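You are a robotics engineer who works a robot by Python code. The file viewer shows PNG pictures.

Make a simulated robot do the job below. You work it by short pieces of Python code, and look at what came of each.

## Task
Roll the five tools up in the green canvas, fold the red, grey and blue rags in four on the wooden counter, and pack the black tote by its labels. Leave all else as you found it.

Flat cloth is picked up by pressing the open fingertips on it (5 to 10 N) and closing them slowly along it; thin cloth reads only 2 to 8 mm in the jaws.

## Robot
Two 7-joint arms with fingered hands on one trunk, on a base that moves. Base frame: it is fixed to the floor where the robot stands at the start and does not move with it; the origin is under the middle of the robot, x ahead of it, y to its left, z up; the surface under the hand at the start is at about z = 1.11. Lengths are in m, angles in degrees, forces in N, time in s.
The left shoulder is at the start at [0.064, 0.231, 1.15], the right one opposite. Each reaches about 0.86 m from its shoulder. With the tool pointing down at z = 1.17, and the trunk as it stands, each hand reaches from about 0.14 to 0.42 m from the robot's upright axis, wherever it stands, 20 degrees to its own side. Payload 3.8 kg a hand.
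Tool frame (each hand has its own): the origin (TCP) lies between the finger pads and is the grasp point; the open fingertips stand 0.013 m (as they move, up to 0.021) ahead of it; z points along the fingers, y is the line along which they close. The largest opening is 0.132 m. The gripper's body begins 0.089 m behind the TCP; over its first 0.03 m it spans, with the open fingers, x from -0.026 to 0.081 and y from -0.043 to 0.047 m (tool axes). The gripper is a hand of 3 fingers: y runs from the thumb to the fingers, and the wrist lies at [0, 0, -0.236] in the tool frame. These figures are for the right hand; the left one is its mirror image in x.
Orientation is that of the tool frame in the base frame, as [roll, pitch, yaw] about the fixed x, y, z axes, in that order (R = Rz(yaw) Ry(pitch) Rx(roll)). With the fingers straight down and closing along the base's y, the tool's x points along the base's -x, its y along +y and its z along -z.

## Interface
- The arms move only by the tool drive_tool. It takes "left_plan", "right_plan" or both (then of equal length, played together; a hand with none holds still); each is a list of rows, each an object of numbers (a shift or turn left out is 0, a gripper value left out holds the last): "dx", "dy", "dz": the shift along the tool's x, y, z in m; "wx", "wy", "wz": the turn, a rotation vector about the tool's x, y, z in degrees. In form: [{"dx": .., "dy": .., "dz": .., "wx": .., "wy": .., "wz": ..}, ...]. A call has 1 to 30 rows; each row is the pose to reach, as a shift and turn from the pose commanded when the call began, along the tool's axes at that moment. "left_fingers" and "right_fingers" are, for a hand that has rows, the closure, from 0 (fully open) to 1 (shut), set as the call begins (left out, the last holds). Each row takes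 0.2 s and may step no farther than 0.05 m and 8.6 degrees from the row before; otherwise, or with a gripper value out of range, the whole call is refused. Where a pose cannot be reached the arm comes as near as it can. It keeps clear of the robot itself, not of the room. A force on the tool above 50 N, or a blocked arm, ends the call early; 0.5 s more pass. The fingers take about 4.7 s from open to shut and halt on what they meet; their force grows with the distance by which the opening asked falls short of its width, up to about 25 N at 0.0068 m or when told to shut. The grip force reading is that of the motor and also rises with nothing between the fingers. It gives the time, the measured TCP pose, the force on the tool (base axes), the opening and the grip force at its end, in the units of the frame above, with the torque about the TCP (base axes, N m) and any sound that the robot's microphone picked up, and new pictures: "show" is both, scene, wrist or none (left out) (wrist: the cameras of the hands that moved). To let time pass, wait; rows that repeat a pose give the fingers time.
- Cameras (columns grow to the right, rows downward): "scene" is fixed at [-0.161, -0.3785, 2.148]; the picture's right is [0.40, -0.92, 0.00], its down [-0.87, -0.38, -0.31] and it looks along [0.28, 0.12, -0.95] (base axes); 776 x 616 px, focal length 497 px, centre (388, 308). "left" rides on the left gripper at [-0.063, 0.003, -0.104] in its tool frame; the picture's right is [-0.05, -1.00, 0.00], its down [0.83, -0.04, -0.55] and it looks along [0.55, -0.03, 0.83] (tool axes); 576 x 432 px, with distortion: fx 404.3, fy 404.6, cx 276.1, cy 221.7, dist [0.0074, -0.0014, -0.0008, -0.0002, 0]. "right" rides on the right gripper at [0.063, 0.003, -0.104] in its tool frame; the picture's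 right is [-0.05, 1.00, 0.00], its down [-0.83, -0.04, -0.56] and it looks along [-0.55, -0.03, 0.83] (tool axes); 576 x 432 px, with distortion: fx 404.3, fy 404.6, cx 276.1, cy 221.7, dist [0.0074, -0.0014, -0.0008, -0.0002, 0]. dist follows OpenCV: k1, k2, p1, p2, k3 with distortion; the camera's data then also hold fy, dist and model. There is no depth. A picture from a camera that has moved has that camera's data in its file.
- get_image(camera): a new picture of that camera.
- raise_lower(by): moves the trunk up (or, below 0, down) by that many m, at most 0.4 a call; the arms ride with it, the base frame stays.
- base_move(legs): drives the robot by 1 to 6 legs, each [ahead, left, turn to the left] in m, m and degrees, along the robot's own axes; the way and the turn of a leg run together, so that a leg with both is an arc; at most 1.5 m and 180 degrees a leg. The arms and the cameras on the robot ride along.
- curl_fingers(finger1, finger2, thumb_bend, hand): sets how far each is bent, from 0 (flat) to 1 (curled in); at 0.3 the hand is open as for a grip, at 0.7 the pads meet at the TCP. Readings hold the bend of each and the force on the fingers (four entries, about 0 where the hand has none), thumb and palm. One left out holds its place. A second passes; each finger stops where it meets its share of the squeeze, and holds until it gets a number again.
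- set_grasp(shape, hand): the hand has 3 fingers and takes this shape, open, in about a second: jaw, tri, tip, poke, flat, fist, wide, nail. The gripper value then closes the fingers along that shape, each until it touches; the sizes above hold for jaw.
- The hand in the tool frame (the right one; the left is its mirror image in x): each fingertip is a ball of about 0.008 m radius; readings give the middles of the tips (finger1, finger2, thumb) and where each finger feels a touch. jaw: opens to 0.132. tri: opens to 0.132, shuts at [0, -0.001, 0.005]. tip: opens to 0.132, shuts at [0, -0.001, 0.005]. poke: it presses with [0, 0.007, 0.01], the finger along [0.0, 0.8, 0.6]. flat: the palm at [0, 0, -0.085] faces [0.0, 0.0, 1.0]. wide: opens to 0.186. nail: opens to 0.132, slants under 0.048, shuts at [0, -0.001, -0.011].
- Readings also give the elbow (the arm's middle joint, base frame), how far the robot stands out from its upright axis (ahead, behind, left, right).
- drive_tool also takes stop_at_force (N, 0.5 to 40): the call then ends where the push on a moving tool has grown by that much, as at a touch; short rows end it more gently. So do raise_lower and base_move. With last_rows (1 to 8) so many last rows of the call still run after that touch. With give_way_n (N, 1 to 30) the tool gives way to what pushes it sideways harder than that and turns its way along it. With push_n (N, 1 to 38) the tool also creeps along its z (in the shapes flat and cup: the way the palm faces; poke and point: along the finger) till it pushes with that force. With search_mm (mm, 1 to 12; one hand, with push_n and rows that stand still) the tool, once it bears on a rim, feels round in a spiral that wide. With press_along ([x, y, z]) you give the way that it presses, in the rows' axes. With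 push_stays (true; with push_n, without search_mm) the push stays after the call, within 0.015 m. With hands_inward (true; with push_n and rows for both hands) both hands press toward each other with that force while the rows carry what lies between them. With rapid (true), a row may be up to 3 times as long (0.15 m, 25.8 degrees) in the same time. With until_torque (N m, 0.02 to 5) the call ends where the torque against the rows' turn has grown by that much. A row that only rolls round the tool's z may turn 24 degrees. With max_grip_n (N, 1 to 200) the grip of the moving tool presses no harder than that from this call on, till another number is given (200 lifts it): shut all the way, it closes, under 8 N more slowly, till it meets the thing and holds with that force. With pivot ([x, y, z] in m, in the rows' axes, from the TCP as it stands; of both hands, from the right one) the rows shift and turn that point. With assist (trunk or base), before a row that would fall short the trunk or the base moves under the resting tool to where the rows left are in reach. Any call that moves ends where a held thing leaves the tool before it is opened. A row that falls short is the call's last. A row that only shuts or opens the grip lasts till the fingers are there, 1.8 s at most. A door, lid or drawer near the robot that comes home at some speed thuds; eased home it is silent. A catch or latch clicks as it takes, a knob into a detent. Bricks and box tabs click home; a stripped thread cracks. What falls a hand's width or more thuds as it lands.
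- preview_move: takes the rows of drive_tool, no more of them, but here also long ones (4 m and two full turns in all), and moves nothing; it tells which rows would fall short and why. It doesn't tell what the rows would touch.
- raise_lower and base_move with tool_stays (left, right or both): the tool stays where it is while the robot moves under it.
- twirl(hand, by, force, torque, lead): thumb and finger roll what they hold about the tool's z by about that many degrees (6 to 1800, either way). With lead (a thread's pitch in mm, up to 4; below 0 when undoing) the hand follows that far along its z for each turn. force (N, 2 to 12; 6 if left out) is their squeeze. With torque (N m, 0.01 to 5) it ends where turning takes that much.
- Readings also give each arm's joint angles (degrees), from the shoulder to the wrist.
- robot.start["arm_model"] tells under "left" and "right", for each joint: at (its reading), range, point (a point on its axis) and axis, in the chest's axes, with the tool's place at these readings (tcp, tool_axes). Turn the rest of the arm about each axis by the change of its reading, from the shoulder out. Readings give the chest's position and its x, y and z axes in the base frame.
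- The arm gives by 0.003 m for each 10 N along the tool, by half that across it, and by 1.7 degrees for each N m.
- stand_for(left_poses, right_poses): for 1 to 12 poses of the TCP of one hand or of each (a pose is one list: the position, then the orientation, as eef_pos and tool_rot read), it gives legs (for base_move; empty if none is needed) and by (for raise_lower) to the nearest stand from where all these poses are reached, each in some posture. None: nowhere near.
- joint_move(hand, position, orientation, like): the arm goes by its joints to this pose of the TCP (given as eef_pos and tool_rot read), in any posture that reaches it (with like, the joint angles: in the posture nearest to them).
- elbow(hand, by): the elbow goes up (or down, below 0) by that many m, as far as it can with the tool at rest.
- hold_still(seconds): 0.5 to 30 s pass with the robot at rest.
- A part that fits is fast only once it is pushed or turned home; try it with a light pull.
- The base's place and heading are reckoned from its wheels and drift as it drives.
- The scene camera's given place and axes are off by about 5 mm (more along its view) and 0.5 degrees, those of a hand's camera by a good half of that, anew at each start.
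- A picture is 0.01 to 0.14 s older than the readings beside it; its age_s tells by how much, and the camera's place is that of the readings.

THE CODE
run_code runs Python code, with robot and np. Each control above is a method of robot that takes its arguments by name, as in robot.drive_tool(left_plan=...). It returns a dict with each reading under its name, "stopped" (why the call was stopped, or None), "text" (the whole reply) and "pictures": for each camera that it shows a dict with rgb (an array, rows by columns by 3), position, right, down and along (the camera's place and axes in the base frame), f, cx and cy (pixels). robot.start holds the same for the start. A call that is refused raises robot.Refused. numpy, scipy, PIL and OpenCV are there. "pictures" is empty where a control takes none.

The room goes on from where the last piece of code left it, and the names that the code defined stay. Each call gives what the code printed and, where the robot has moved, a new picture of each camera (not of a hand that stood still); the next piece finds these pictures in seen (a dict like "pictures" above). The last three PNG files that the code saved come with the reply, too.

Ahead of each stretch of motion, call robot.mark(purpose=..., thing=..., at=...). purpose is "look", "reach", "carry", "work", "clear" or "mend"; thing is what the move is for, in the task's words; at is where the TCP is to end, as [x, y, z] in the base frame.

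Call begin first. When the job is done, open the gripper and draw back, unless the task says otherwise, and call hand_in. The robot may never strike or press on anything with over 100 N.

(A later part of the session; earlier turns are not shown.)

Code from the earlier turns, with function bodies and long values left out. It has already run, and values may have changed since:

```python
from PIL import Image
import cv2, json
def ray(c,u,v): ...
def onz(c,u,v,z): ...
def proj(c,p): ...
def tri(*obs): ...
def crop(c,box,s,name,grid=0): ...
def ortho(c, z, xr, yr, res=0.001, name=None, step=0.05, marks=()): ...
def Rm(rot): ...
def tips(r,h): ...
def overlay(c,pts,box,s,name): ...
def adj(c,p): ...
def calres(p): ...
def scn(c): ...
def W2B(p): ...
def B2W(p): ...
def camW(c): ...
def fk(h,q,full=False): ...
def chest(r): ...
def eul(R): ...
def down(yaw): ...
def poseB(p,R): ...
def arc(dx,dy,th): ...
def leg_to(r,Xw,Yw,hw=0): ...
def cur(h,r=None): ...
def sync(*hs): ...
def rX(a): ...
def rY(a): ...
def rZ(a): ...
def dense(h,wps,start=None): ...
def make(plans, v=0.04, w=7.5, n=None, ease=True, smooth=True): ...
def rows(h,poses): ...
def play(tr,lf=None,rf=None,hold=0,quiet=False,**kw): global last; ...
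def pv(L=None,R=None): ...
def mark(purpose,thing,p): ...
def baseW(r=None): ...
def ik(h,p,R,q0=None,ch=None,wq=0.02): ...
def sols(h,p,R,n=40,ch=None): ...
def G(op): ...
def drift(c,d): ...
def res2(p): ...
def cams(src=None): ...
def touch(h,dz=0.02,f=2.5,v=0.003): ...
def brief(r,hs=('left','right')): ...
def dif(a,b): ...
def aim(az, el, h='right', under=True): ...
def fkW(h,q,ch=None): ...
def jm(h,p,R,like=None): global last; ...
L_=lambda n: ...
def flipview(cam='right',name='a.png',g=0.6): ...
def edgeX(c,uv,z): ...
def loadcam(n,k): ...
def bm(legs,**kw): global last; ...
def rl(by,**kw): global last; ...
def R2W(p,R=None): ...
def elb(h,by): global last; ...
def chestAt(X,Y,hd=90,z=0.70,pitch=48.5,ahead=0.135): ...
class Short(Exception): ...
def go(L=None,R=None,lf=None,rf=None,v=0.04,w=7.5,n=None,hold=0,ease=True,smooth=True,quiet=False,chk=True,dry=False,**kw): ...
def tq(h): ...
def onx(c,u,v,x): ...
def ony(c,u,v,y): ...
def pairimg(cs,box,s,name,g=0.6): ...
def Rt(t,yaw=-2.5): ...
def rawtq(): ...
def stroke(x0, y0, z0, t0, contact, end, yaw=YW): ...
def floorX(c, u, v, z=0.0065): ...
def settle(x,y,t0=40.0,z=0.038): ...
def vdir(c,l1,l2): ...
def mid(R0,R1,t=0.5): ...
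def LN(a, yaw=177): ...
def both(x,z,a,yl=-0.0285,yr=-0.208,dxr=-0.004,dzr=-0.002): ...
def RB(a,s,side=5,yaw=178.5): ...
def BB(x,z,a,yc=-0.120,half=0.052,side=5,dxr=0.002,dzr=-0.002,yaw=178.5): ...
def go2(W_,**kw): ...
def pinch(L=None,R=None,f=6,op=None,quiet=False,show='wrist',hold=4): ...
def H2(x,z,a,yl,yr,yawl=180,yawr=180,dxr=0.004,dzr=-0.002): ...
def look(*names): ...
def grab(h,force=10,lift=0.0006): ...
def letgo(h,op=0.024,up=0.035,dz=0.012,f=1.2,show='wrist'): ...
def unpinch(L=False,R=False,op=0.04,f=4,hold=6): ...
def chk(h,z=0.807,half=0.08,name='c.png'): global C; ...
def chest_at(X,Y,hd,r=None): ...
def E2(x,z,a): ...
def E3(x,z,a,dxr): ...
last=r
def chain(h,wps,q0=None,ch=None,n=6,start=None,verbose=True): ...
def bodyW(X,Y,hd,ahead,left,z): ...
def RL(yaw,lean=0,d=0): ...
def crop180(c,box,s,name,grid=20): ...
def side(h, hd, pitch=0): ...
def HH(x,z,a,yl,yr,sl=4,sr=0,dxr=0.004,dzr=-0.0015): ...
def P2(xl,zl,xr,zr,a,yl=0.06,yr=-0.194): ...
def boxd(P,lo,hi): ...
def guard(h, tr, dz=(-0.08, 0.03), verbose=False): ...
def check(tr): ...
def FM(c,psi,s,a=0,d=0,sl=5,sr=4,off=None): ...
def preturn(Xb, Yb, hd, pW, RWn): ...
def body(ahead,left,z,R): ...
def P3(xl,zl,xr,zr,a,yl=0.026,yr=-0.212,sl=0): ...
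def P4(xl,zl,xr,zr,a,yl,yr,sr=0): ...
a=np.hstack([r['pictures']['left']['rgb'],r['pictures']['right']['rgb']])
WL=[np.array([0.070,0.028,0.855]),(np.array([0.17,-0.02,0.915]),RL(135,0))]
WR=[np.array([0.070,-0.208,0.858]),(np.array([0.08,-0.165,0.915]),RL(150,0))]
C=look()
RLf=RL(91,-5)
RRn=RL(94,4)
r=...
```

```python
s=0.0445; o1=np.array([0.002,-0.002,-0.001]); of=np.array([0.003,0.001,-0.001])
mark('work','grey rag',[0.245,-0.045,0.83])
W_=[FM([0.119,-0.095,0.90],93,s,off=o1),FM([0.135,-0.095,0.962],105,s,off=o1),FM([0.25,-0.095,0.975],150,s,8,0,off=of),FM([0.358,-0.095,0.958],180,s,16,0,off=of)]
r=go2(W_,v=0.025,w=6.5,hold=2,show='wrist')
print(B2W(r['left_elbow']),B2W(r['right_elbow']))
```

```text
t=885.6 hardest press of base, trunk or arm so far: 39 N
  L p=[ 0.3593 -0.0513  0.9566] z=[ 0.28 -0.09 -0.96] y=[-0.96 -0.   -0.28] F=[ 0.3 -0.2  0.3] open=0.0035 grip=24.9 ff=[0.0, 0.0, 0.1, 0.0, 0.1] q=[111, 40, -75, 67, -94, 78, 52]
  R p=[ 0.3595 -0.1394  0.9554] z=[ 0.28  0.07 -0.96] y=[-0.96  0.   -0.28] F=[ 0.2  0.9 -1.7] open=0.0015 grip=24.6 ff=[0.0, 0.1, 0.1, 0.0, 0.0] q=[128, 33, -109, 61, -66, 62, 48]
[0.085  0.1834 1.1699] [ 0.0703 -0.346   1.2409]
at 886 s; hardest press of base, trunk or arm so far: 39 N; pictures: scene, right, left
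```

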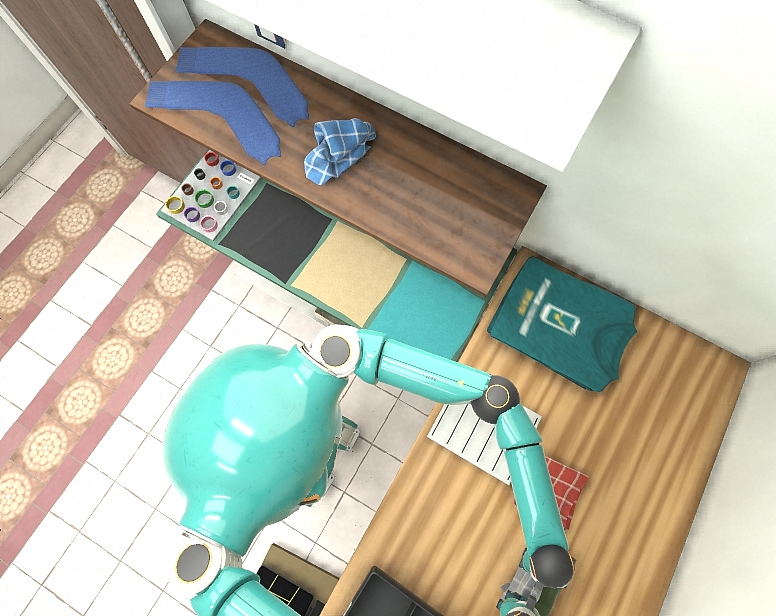

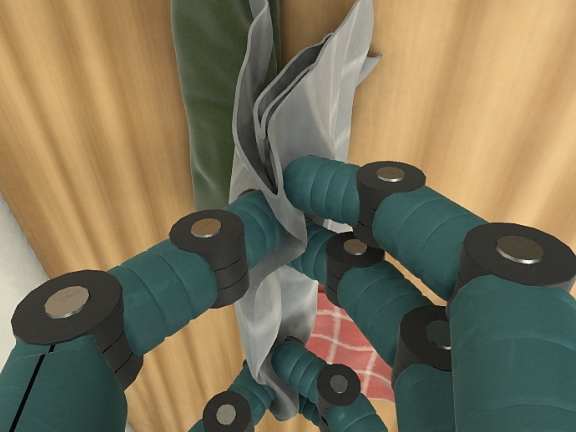

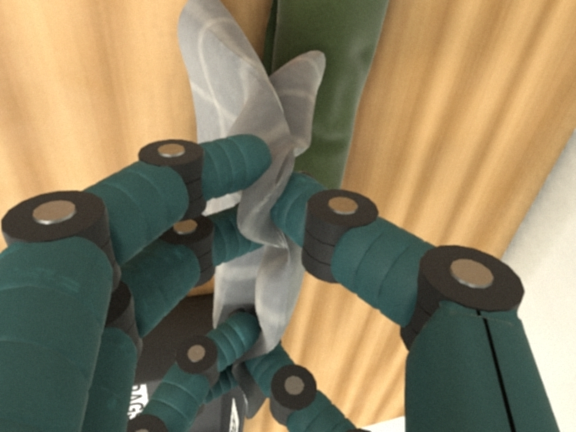

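```python
W_=[FM([0.338,-0.095,0.945],180,s,17,0,off=of),FM([0.318,-0.095,0.92],180,s,18,0,off=of),FM([0.275,-0.095,0.864],180,s,20,0,off=of),FM([0.25,-0.095,0.838],180,s,22,0,off=of),FM([0.233,-0.095,0.83],180,s,22,0,off=of)]
r=go2(W_,v=0.016,show='wrist'); print(B2W(r['left_elbow']))
```

```text
t=889.7 hardest press of base, trunk or arm so far: 39 N
  L p=[ 0.2341 -0.0514  0.8293] z=[ 0.37 -0.09 -0.93] y=[-0.93  0.   -0.37] F=[ 0.2 -0.3  0.5] open=0.0035 grip=25.2 ff=[0.1, 0.0, 0.0, 0.0, 0.1] q=[100, 49, -84, 106, -117, 69, 85]
  R p=[ 0.2349 -0.139   0.8279] z=[ 0.37  0.07 -0.93] y=[-0.93 -0.   -0.37] F=[ 0.4  1.1 -1.8] open=0.0015 grip=25.2 ff=[0.0, 0.0, 0.0, 0.0, 0.0] q=[133, 33, -128, 101, -100, 36, 100]
[0.0681 0.2498 1.1201]
at 890 s; hardest press of base, trunk or arm so far: 39 N; pictures: scene, right, left
```

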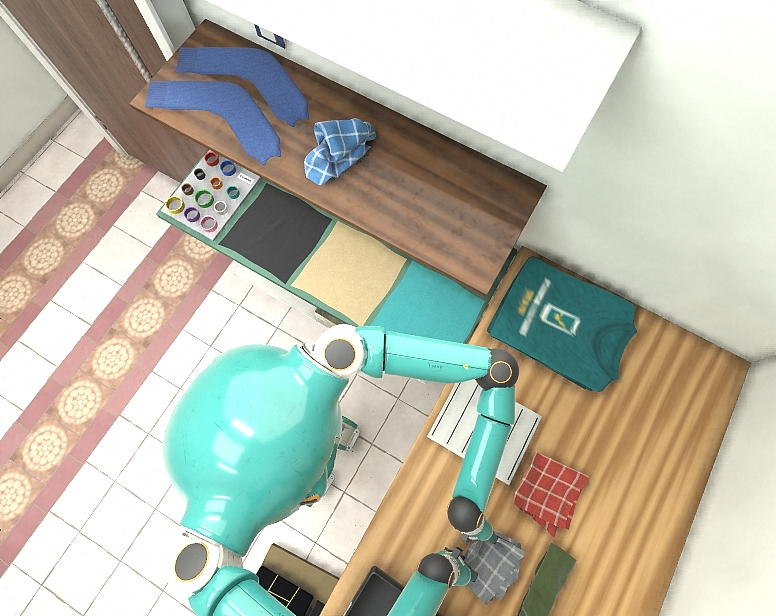

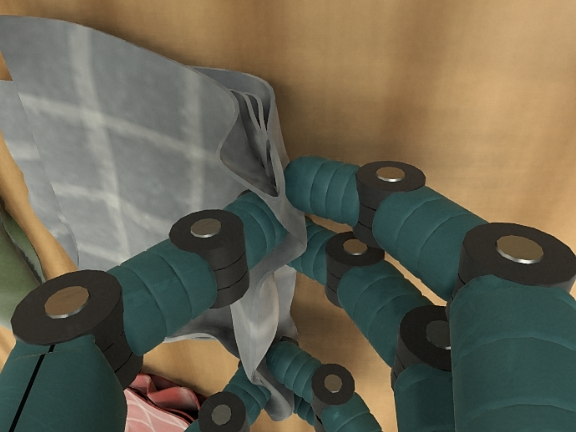

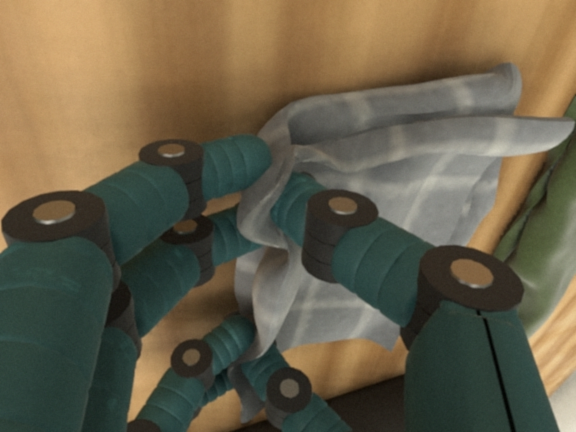

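```python
mark('clear','grey rag',[0.25,-0.04,0.93])
r=go2([FM([0.233,-0.095,0.834],180,s,22,0,off=of)],n=4,ease=False,hold=2,lf=G(0.045),rf=G(0.045),chk=False,quiet=True)
r=go2([FM([0.23,-0.095,0.865],180,s,20,0,off=of),FM([0.25,-0.095,0.93],180,s+0.012,10,0,off=of)],v=0.02,show='wrist')
C=look(); ortho(C['left'],0.808,(0.17,0.41),(-0.22,0.04),0.0004,'a.png',step=0.02); ortho(C['right'],0.808,(0.17,0.41),(-0.22,0.04),0.0004,'b.png',step=0.02)
```

```text
t=893.4 hardest press of base, trunk or arm so far: 39 N
  L p=[ 0.2508 -0.0389  0.9298] z=[ 0.18 -0.09 -0.98] y=[-0.98  0.   -0.18] F=[0.2 0.3 0.3] open=0.0465 grip=0.1 ff=[0.1, 0.1, 0.0, 0.2, 0.0] q=[108, 51, -76, 95, -92, 79, 68]
  R p=[ 0.2512 -0.1522  0.928 ] z=[ 0.17  0.07 -0.98] y=[-0.98  0.   -0.17] F=[ 0.1  0.8 -2.2] open=0.0455 grip=0.1 ff=[0.0, 0.1, 0.0, 0.1, 0.0] q=[135, 42, -115, 90, -67, 55, 63]
at 893 s; hardest press of base, trunk or arm so far: 39 N; pictures: scene, right, left, a.png, b.png
```

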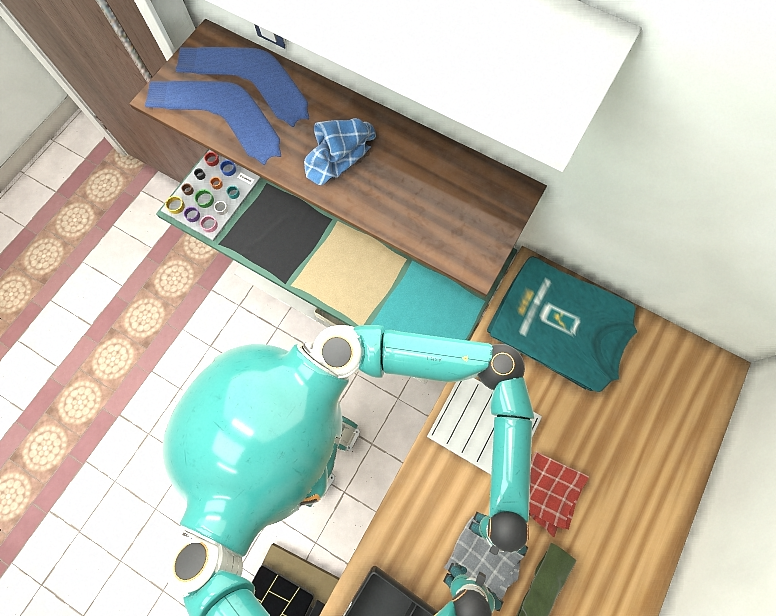

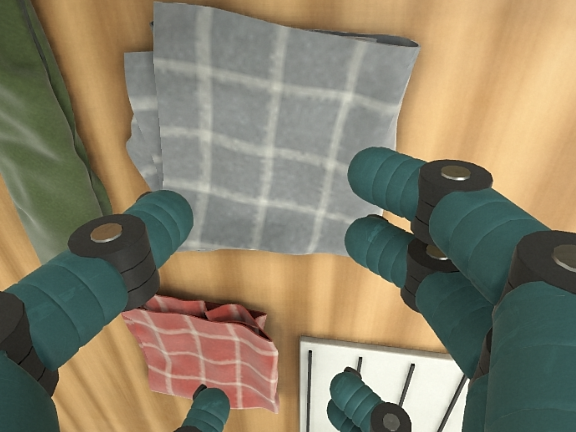

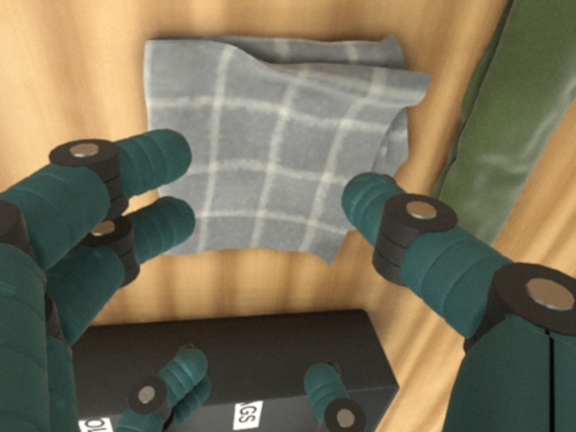

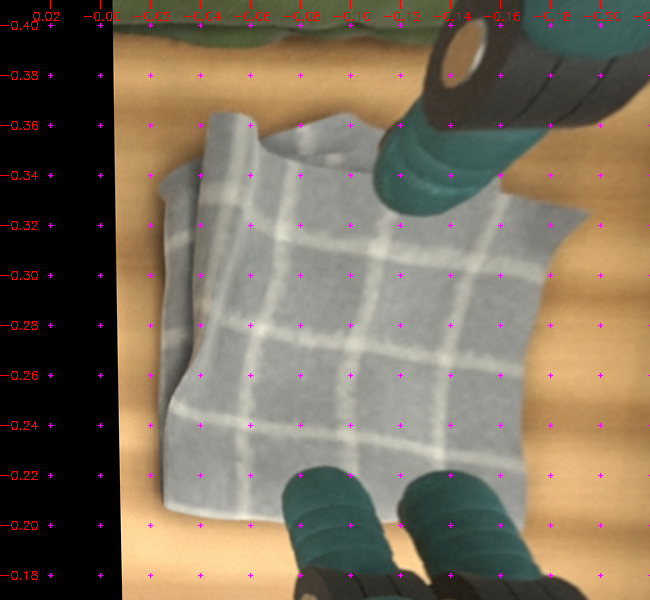

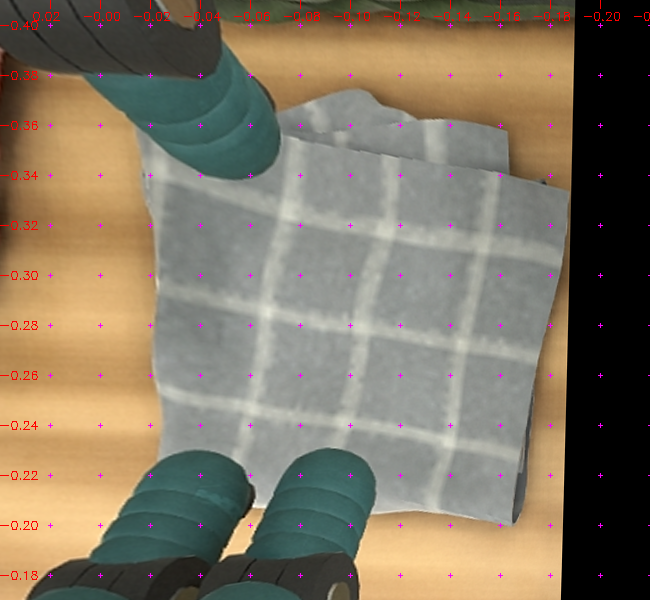

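```python
mark('reach','blue rag',[-0.515,0.475,1.125])
pl,Rl=preturn(-0.31,-0.09,85,[-0.515,0.45,1.205],RL(180,10,90)); print(pl)
WL=[(np.array([0.25,0.04,1.07]),RL(140,10)),(pl,Rl)]
WR=[(np.array([0.18,-0.27,0.98]),RL(180,5)),body(0.40,-0.275,1.0,down(180))]
r=go(L=WL,R=WR,lf=G(0.05),rf=G(0.05),v=0.045,w=8)
print(B2W(r['left_elbow']),B2W(r['right_elbow']))
C=look('scene'); ortho(C['scene'],0.808,(0.15,0.5),(-0.25,0.25),0.0006,'b.png',step=0.02)
if not r['bad']:
    r=bm([leg_to(last,-0.31,-0.09,85)])
    C=look('scene','left')
    ortho(C['left'],1.114,(-0.63,-0.39),(0.38,0.60),0.0004,'a.png',step=0.02)
```

```text
[0.2195 0.1378 1.205 ]
t=896.3 hardest press of base, trunk or arm so far: 39 N
  L p=[0.2203 0.1382 1.2041] z=[ 0.17  0.01 -0.98] y=[-0.07  1.   -0.01] F=[0.5 0.3 0.5] open=0.0503 grip=0.2 ff=[0.0, 0.0, 0.0, 0.0, 0.1] q=[136, 72, -78, 82, -71, 107, -42]
  R p=[ 0.09   -0.3868  0.999 ] z=[ 0. -0. -1.] y=[-1.    0.01 -0.  ] F=[ 0.3  1.2 -1.7] open=0.0495 grip=0.0 ff=[0.1, 0.0, 0.0, 0.1, 0.0] q=[146, 90, -117, 124, -68, 78, 54]
[-0.0229  0.3125  1.3029] [-0.1106 -0.6031  1.2849]
t=900.4 hardest press of base, trunk or arm so far: 39 N
  L p=[-0.5346  0.4412  1.2038] z=[-0.    0.18 -0.98] y=[-1.   -0.04 -0.01] F=[-0.3  0.5  0.3] open=0.0503 grip=0.0 ff=[0.0, 0.1, 0.0, 0.0, 0.0] q=[136, 72, -78, 83, -71, 107, -42]
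  R p=[-0.0149  0.2907  0.9985] z=[ 0.  0. -1.] y=[-0.05 -1.   -0.  ] F=[-0.6  0.1 -1.7] open=0.0495 grip=0.1 ff=[0.0, 0.1, 0.0, 0.1, 0.0] q=[146, 90, -117, 124, -68, 78, 53]
base (array([-0.3115, -0.0957]), np.float64(87.16927540719963)) elbows [-0.72  0.21  1.3 ] [0.19 0.08 1.28] [0.58, 0.28, 0.49, 0.57]
at 900 s; hardest press of base, trunk or arm so far: 39 N; pictures: scene, right, left, b.png, a.png
```

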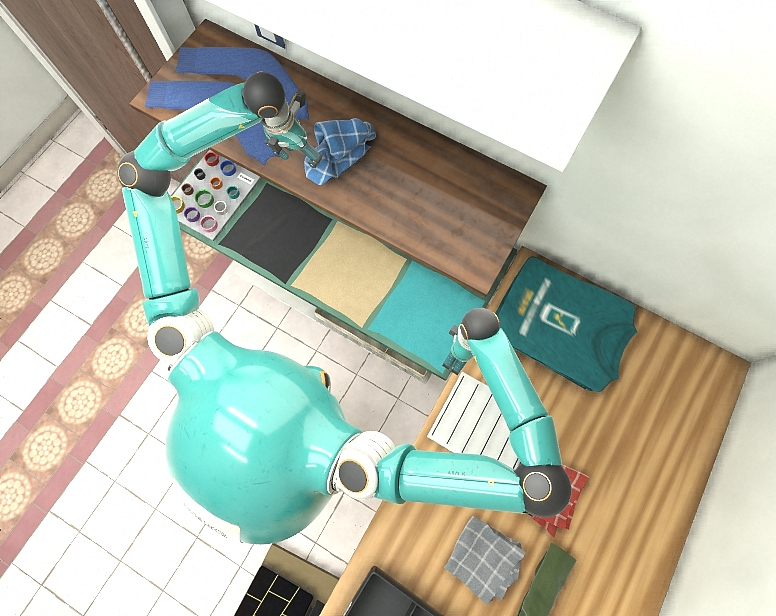

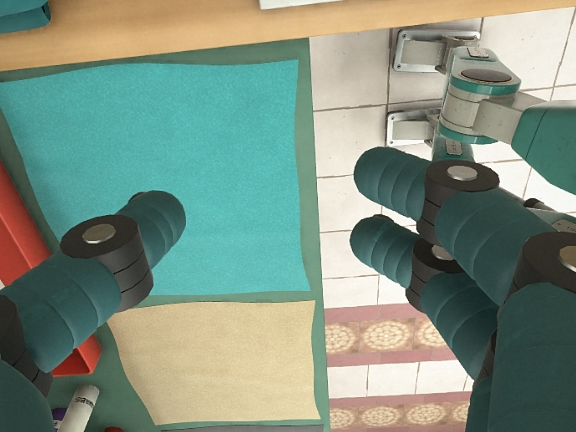

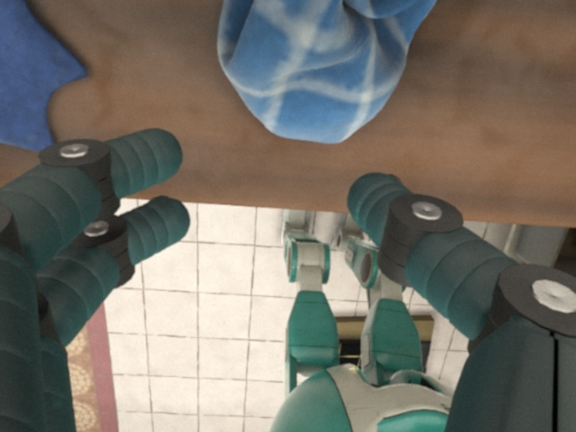

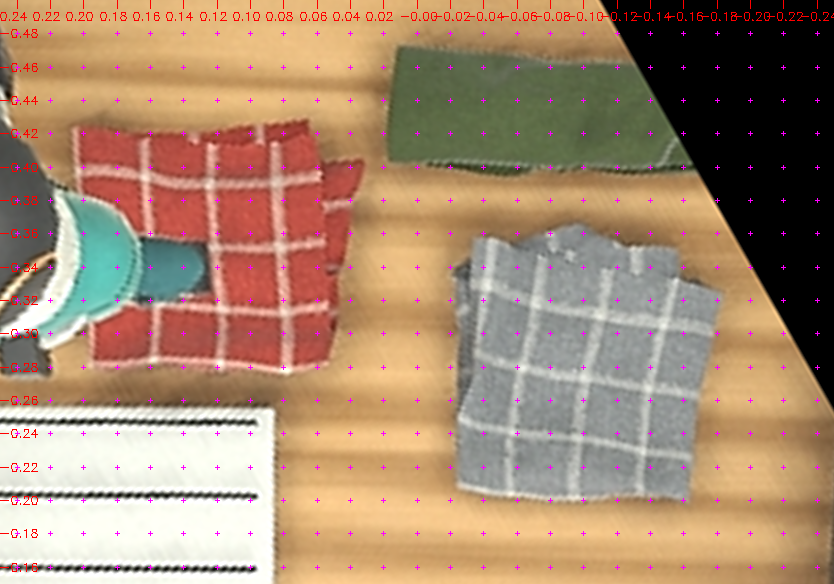

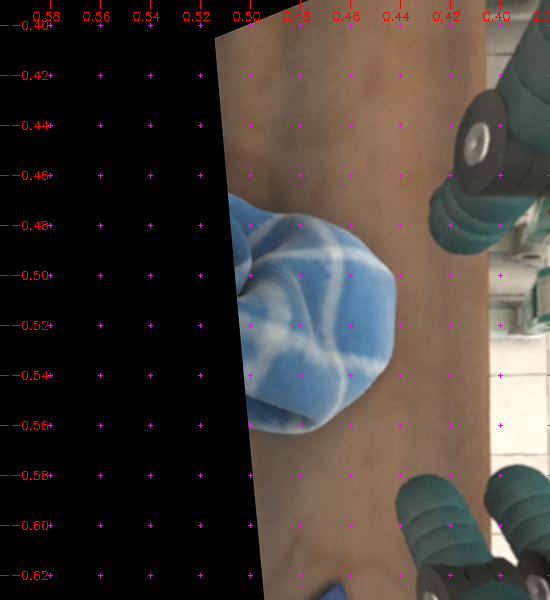

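```python
r=go(L=[(np.array([-0.519,0.466,1.168]),down(180)),(np.array([-0.518,0.469,1.137]),down(180))],v=0.02,stop_at_force=3,quiet=True)
r=touch('left',0.02,2.5,v=0.005)
r=pinch(L=True,f=6,hold=6)
print(last['left_fingertips'])
Image.fromarray(r['pictures']['left']['rgb']).save('a.png')
mark('carry','blue rag',[0.26,0.0,1.34])
r=go(L=[np.array([-0.518,0.465,1.16]),(np.array([-0.512,0.445,1.19]),RL(188,15,95))],v=0.02,hold=1,show='wrist')
print(last['left_fingertips'])
```

```text
t=905.5 STOPPED: stopped in row 5 (left hand): the force on the tool changed by as much as was asked; the commanded pose now li hardest press of base, trunk or arm so far: 39 N
  L p=[-0.5183  0.4685  1.1235] z=[-0.  0. -1.] y=[-1. -0.  0.] F=[-0.7  0.7  2.6] open=0.0495 grip=0.0 ff=[0.0, 0.0, 0.0, 0.0, 0.1] q=[129, 65, -84, 75, -68, 104, -47]
pressed {'left': np.float64(1.1232)} {'left': 6.9}
t=910.8 hardest press of base, trunk or arm so far: 39 N
  L p=[-0.5178  0.4686  1.1232] z=[-0.  0. -1.] y=[-1. -0. -0.] F=[-0.4 -0.4  6.2] open=0.0025 grip=24.9 ff=[0.0, 0.0, 0.0, 0.1, 0.0] q=[129, 66, -84, 75, -68, 104, -47]
[[-0.0127, 0.0046, 0.0034], [0.0122, 0.0022, 0.0041], [-0.0004, -0.0126, 0.0032]]
t=912.7 hardest press of base, trunk or arm so far: 39 N
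  L p=[-0.5118  0.4459  1.1896] z=[-0.02  0.26 -0.97] y=[-0.99 -0.13 -0.02] F=[-0.1  0.4  0.2] open=0.0025 grip=25.3 ff=[0.1, 0.1, 0.0, 0.1, 0.0] q=[137, 72, -80, 89, -74, 101, -31]
[[-0.0124, 0.0026, 0.0044], [0.0122, 0.0022, 0.0041], [-0.0006, -0.0105, 0.0026]]
at 913 s; hardest press of base, trunk or arm so far: 39 N; pictures: scene, left, a.png
```

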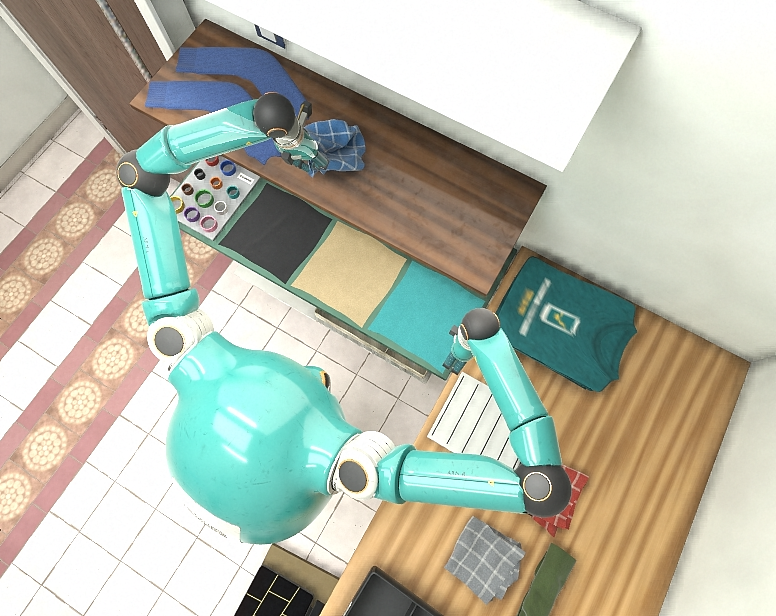

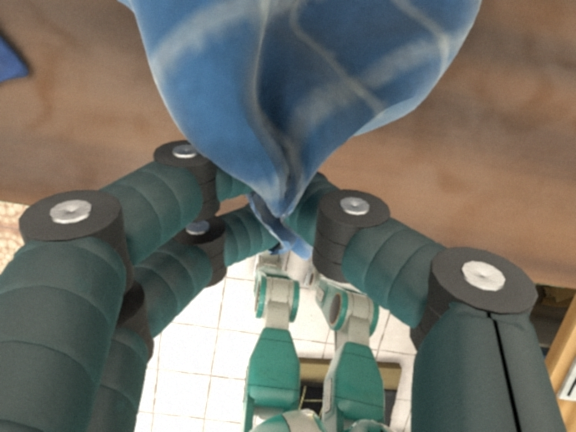

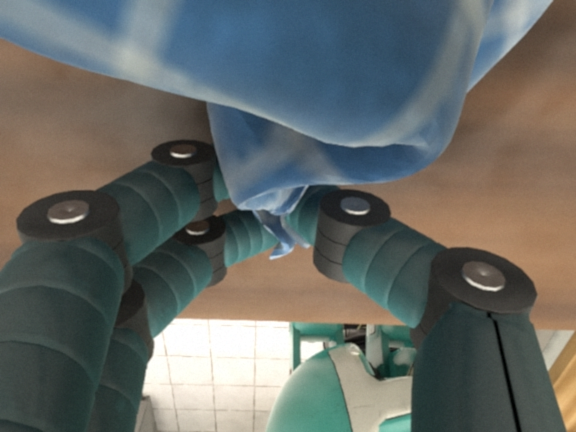

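```python
r=go(L=[(np.array([-0.49,0.40,1.26]),RL(210,30,92))],v=0.03,quiet=True)
r=bm([leg_to(last,-0.305,-0.11,0)])
WL=[(np.array([0.21,0.06,1.32]),RL(135,31,5)),(np.array([0.245,0.02,1.365]),RL(150,34,0))]
WR=[(np.array([0.15,-0.25,1.03]),side('right',78,-50)),(np.array([0.205,-0.13,1.05]),side('right',70,0))]
r=go(L=WL,R=WR,rf=G(0.06),v=0.035,w=7,hold=3)
C=look(); CR1=C['right']; CL=C['left']; CS=C['scene']
crop180(C['right'],(120,0,460,432),2.3,'a.png')
print(B2W(r['right_elbow']),B2W(r['left_elbow']))
```

```text
t=918.8 hardest press of base, trunk or arm so far: 39 N
  L p=[0.1872 0.0792 1.2595] z=[ 0.5   0.02 -0.86] y=[-0.44  0.86 -0.24] F=[0.2 0.3 0.2] open=0.0022 grip=24.9 ff=[0.1, 0.1, 0.0, 0.0, 0.0] q=[147, 76, -78, 102, -77, 100, 1]
  R p=[ 0.0826 -0.3969  0.9985] z=[ 0. -0. -1.] y=[-1.    0.04 -0.  ] F=[ 0.2  0.9 -1.7] open=0.0495 grip=0.0 ff=[0.1, 0.1, 0.0, 0.1, 0.1] q=[146, 90, -117, 124, -68, 78, 53]
base (array([-0.3042, -0.1039]), np.float64(-2.6307245928003766)) elbows [-0.05  0.32  1.34] [-0.12 -0.61  1.29] [0.5, 0.28, 0.5, 0.57]
t=923.3 hardest press of base, trunk or arm so far: 39 N
  L p=[0.245  0.0199 1.3651] z=[ 0.56  0.   -0.83] y=[-0.72  0.5  -0.48] F=[0.3 0.1 0.1] open=0.0022 grip=25.5 ff=[0.0, 0.1, 0.0, 0.0, 0.1] q=[154, 57, -79, 69, -82, 104, 19]
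  R p=[ 0.205  -0.1297  1.0501] z=[ 0.34  0.94 -0.  ] y=[-0.94  0.34  0.  ] F=[ 0.5 -0.1 -2.8] open=0.0590 grip=0.0 ff=[0.1, 0.1, 0.1, 0.0, 0.0] q=[70, 67, -54, 116, -11, 10, -1]
[-0.0492 -0.595   1.0601] [-0.0217  0.216   1.3811]
at 923 s; hardest press of base, trunk or arm so far: 39 N; pictures: scene, right, left, a.png
```

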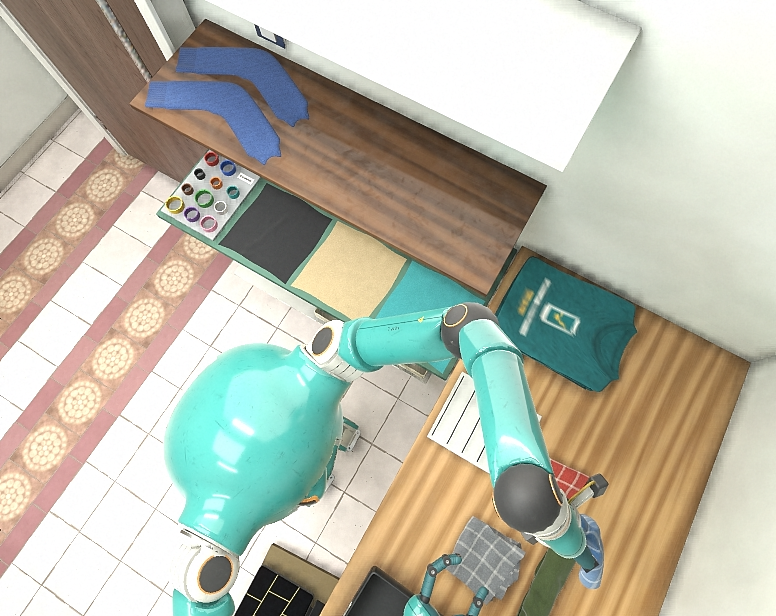

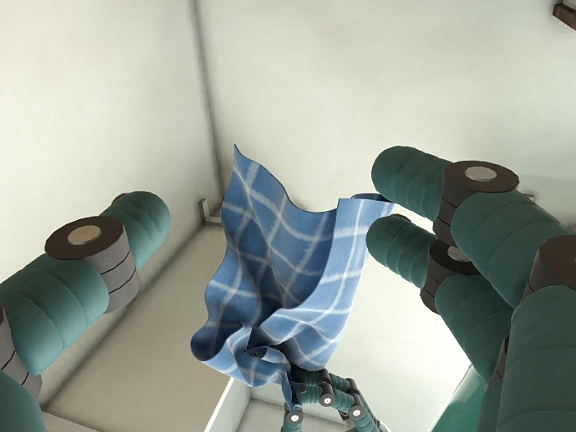

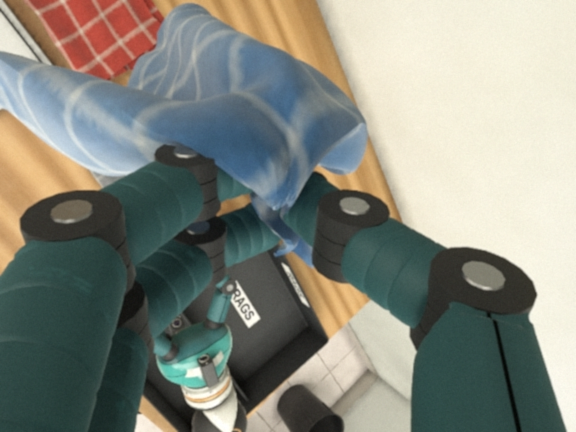

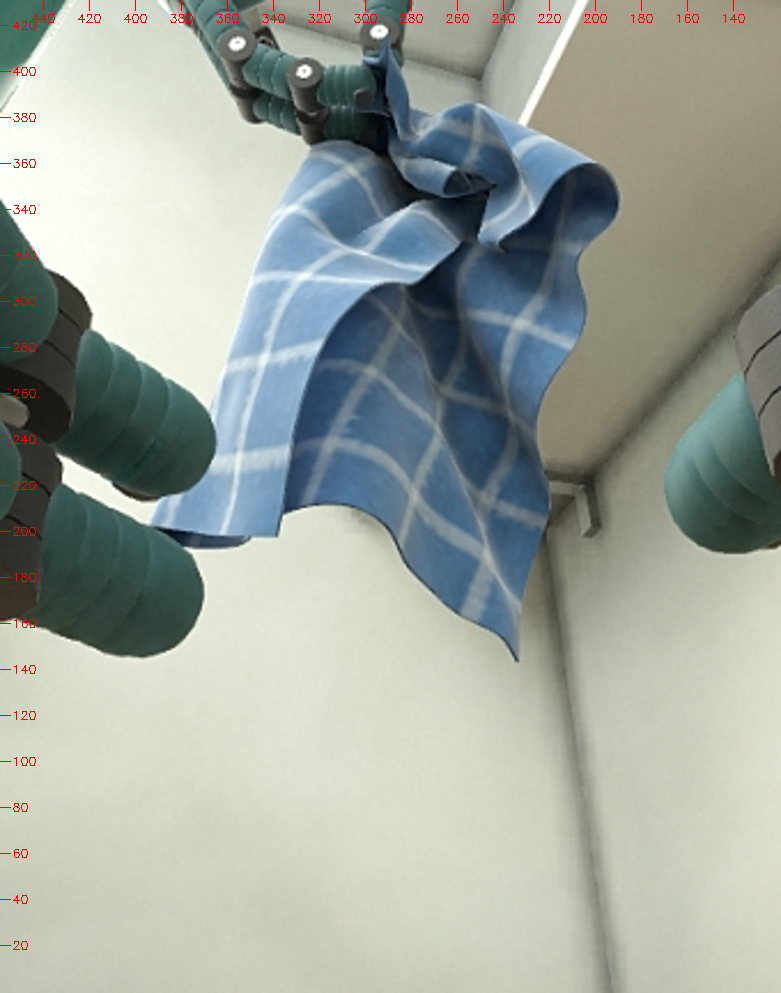

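```python
g=cur('left')[0]; a=CL['rgb'].copy(); b=CS['rgb'].copy()
for uv,col in [((234,144),(255,255,0)),((338,198),(255,0,255)),((191,345),(0,255,0))]:
    o,d=ray(CR1,*uv); print(uv,[((o+d*t).round(3).tolist(),round(float(np.linalg.norm(o+d*t-g)),3)) for t in (0.24,0.28,0.32,0.36)])
    for t in np.arange(0.2,0.42,0.02):
        u,v=proj(CL,o+d*t); cv2.circle(a,(int(u),int(v)),2,col,-1); u,v=proj(CS,o+d*t); cv2.circle(b,(int(u),int(v)),1,col,-1)
Image.fromarray(a).resize((1008,756)).save('a.png'); Image.fromarray(b[470:616,490:640]).resize((900,876),Image.BICUBIC).save('b.png')
```

```text
(234, 144) [([0.268, -0.029, 1.078], 0.292), ([0.285, 0.004, 1.093], 0.275), ([0.302, 0.037, 1.109], 0.263), ([0.319, 0.07, 1.124], 0.257)]
(338, 198) [([0.207, -0.023, 1.109], 0.263), ([0.214, 0.01, 1.129], 0.239), ([0.221, 0.044, 1.149], 0.219), ([0.228, 0.078, 1.169], 0.205)]
(191, 345) [([0.27, -0.105, 1.167], 0.236), ([0.287, -0.085, 1.196], 0.203), ([0.305, -0.064, 1.226], 0.173), ([0.322, -0.044, 1.256], 0.148)]
at 923 s; hardest press of base, trunk or arm so far: 39 N; pictures: a.png, b.png
```

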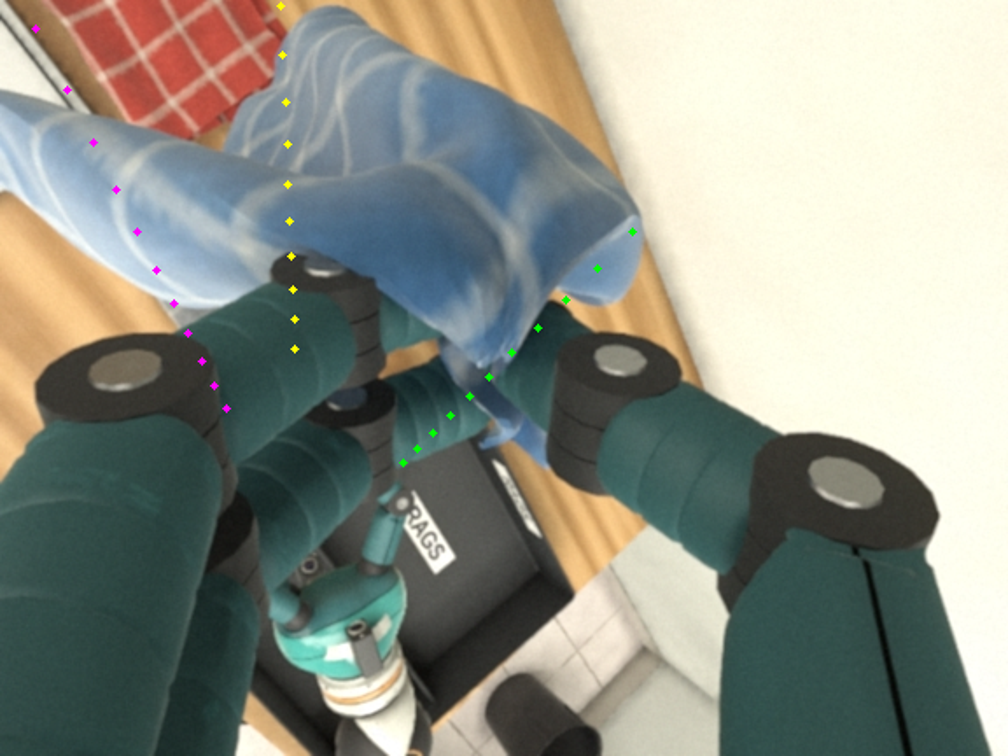

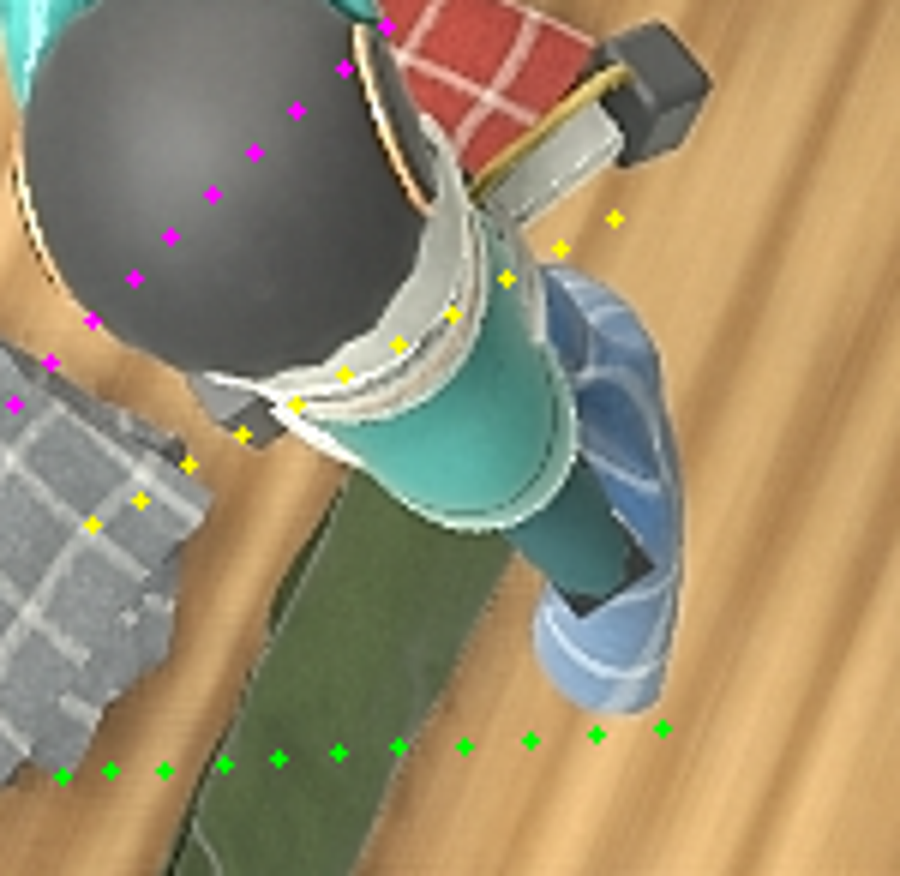

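```python
g,Rg=cur('left')
def moved(c,g0,Z,g1):
    d=dict(c); d['position']=g1+Z@(c['position']-g0)
    for k in('right','down','along'): d[k]=Z@c[k]
    return d
mark('reach','blue rag',[0.285,0.02,1.12])
r=go(L=[(g+[-0.01,0.025,0],rZ(-35)@Rg)],R=[(np.array([0.23,-0.11,1.085]),side('right',70,5))],rf=G(0.05),v=0.025,w=5,hold=4)
C=look(); CR2=C['right']; CR1m=moved(CR1,g,rZ(-35),cur('left')[0])
crop180(CR2,(150,60,420,432),2.6,'a.png')
crop180(CR1,(180,120,300,300),5,'b.png',grid=10)
```

```text
t=926.0 hardest press of base, trunk or arm so far: 39 N
  L p=[0.2354 0.0448 1.3646] z=[ 0.46 -0.32 -0.83] y=[-0.31  0.82 -0.48] F=[0.2 0.4 0.2] open=0.0022 grip=25.1 ff=[0.0, 0.0, 0.0, 0.0, 0.0] q=[147, 66, -70, 69, -70, 99, -17]
  R p=[ 0.2303 -0.1099  1.0848] z=[0.34 0.94 0.09] y=[-0.94  0.34 -0.  ] F=[ 0.4  0.  -2.9] open=0.0495 grip=0.1 ff=[0.1, 0.1, 0.0, 0.0, 0.0] q=[72, 61, -50, 110, -11, 11, -2]
at 926 s; hardest press of base, trunk or arm so far: 39 N; pictures: scene, right, left, a.png, b.png
```

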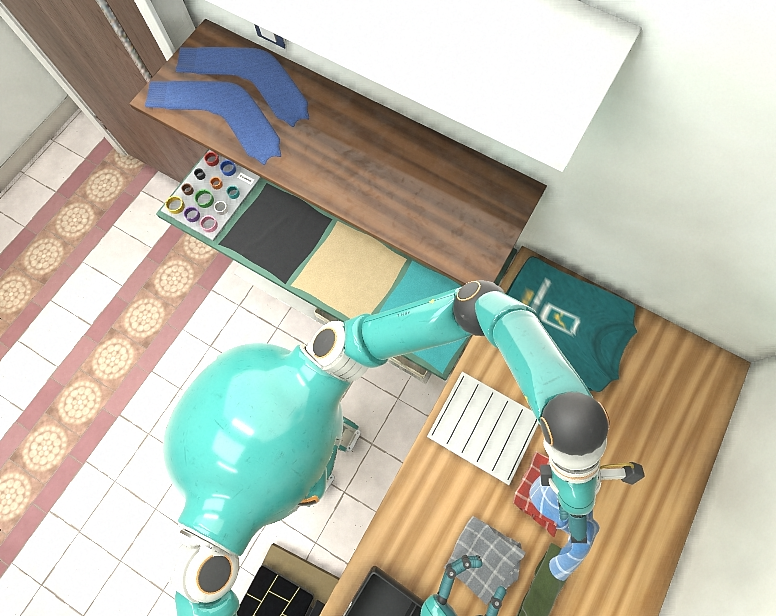

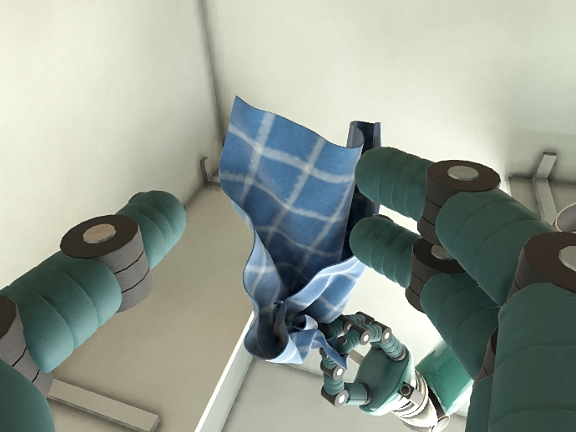

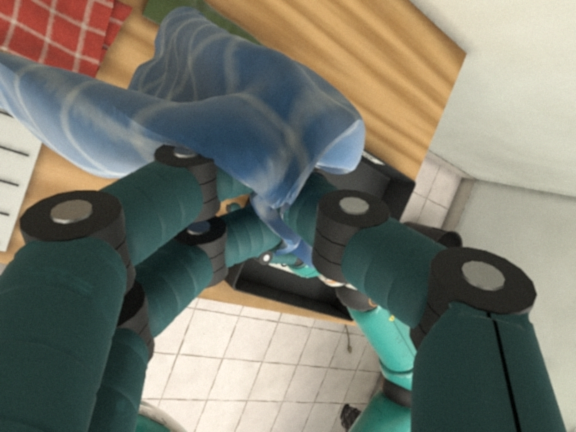

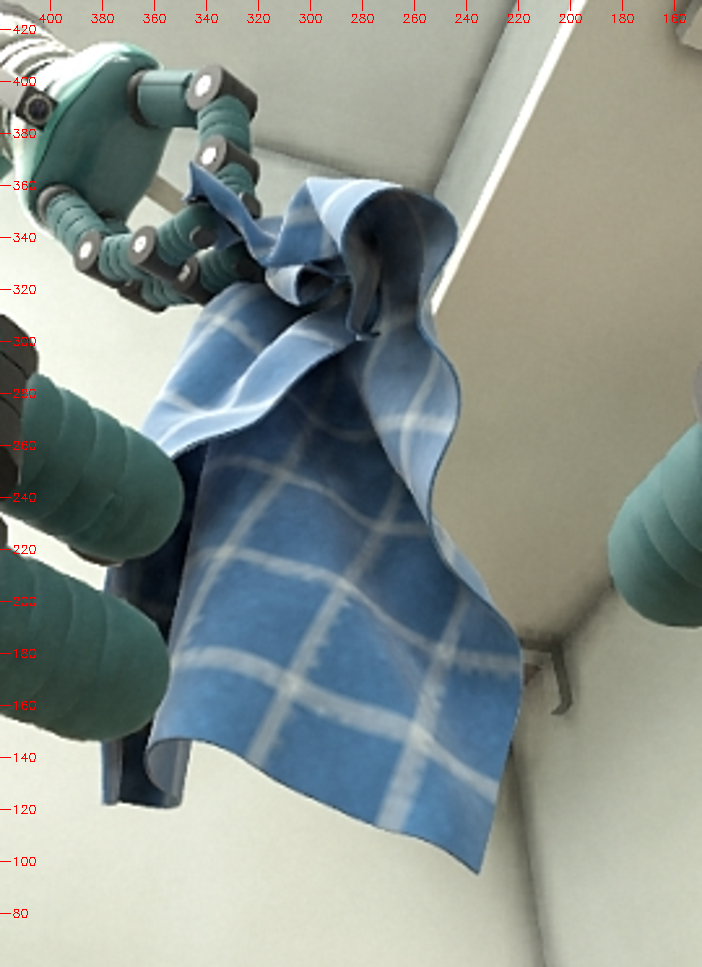

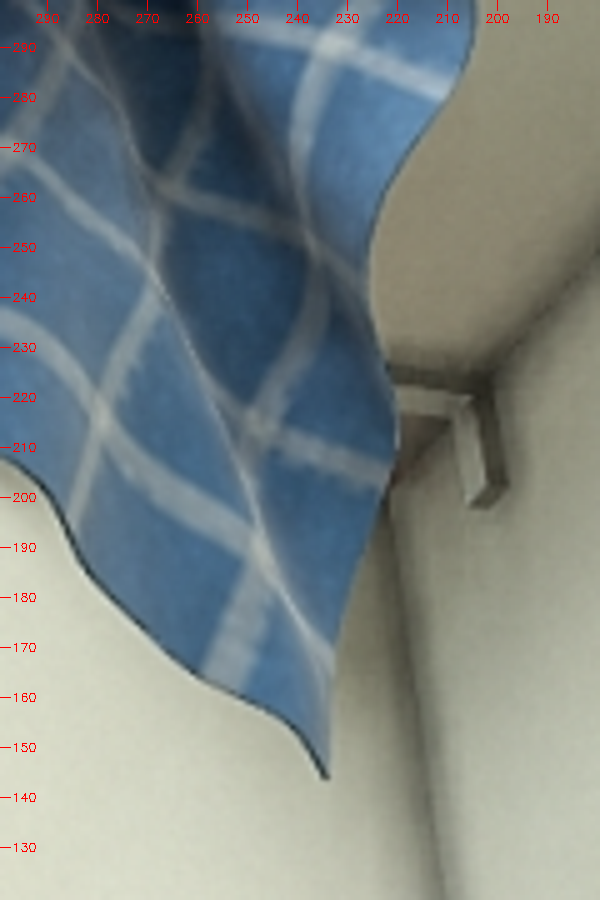

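```python
for nm,a,b in [('tip',(234,144),(235.5,95.5)),('bottom stripe1',(255,162),(269,113)),('side stripe1',(233,168),(229,128)),('cross11',(247,190),(259,149)),('side stripe2',(221,204),(218,175)),('cross21',(279,215),(306,167)),('bottom stripe2',(285,192),(322,138)),('other corner',(338,198),(380,122))]:
    P,e=tri((CR1m,*a),(CR2,*b)); print(nm,P.round(4),round(e[0],4))
print(cur('left')[0])
```

```text
tip [0.313  0.0371 1.1172] 0.0006
bottom stripe1 [0.2924 0.0436 1.1293] 0.0003
side stripe1 [0.3216 0.0379 1.1425] 0.0009
cross11 [0.2992 0.0373 1.1555] 0.0004
side stripe2 [0.3291 0.0251 1.1769] 0.0019
cross21 [0.2671 0.0474 1.1704] 0.0004
bottom stripe2 [0.2554 0.0463 1.1438] 0.0012
other corner [0.2196 0.0692 1.14  ] 0.0003
[0.2354 0.0448 1.3646]
at 926 s; hardest press of base, trunk or arm so far: 39 N; pictures: none, as the robot has not moved
```

```python
WL=[(np.array([0.24,0.10,1.335]),RL(35,23,-55))]
Rr=side('right',86,18); pc=np.array([0.247,0.024,1.105])
WR=[(pc-Rr[:,2]*0.125,Rr)]
chain('left',WL); chain('right',WR+[(pc,Rr)])
r=go(L=WL,R=WR,rf=G(0.045),v=0.025,w=6,hold=4)
C=look(); CR1=C['right']
crop180(CR1,(150,0,450,350),2.8,'a.png',grid=10); print(B2W(r['right_elbow']))
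```

```text
[0.24  0.1   1.335] err 0.0 [ 143.   64.  -68.   53.  -68.  113. -108.] marg 2.0 elbow [-0.    0.26  1.34] wrist [0.19 0.18 1.55]
[ 0.239 -0.095  1.066] err 0.0 [ 67.  44. -44.  87.  -8.  43. -11.] marg 57.0 elbow [-0.01 -0.51  0.98] wrist [ 0.22 -0.32  0.99]
[0.247 0.024 1.105] err 0.0 [ 78.  31. -48.  81. -10.  32. -10.] marg 54.0 elbow [ 0.04 -0.43  0.99] wrist [ 0.23 -0.2   1.03]
t=930.2 hardest press of base, trunk or arm so far: 39 N
  L p=[0.24   0.0995 1.3347] z=[ 0.22 -0.32 -0.92] y=[0.82 0.57 0.  ] F=[0.3 0.4 0.2] open=0.0022 grip=25.6 ff=[0.1, 0.0, 0.0, 0.0, 0.1] q=[144, 64, -70, 53, -66, 113, -108]
  R p=[ 0.2385 -0.0943  1.0666] z=[0.07 0.95 0.31] y=[-1.    0.07 -0.  ] F=[ 0.2 -0.4 -2.6] open=0.0460 grip=0.0 ff=[0.0, 0.1, 0.0, 0.0, 0.0] q=[68, 44, -44, 87, -7, 42, -12]
[-0.0082 -0.5086  0.9789]
at 932 s; hardest press of base, trunk or arm so far: 39 N; pictures: scene, right, left, a.png
```

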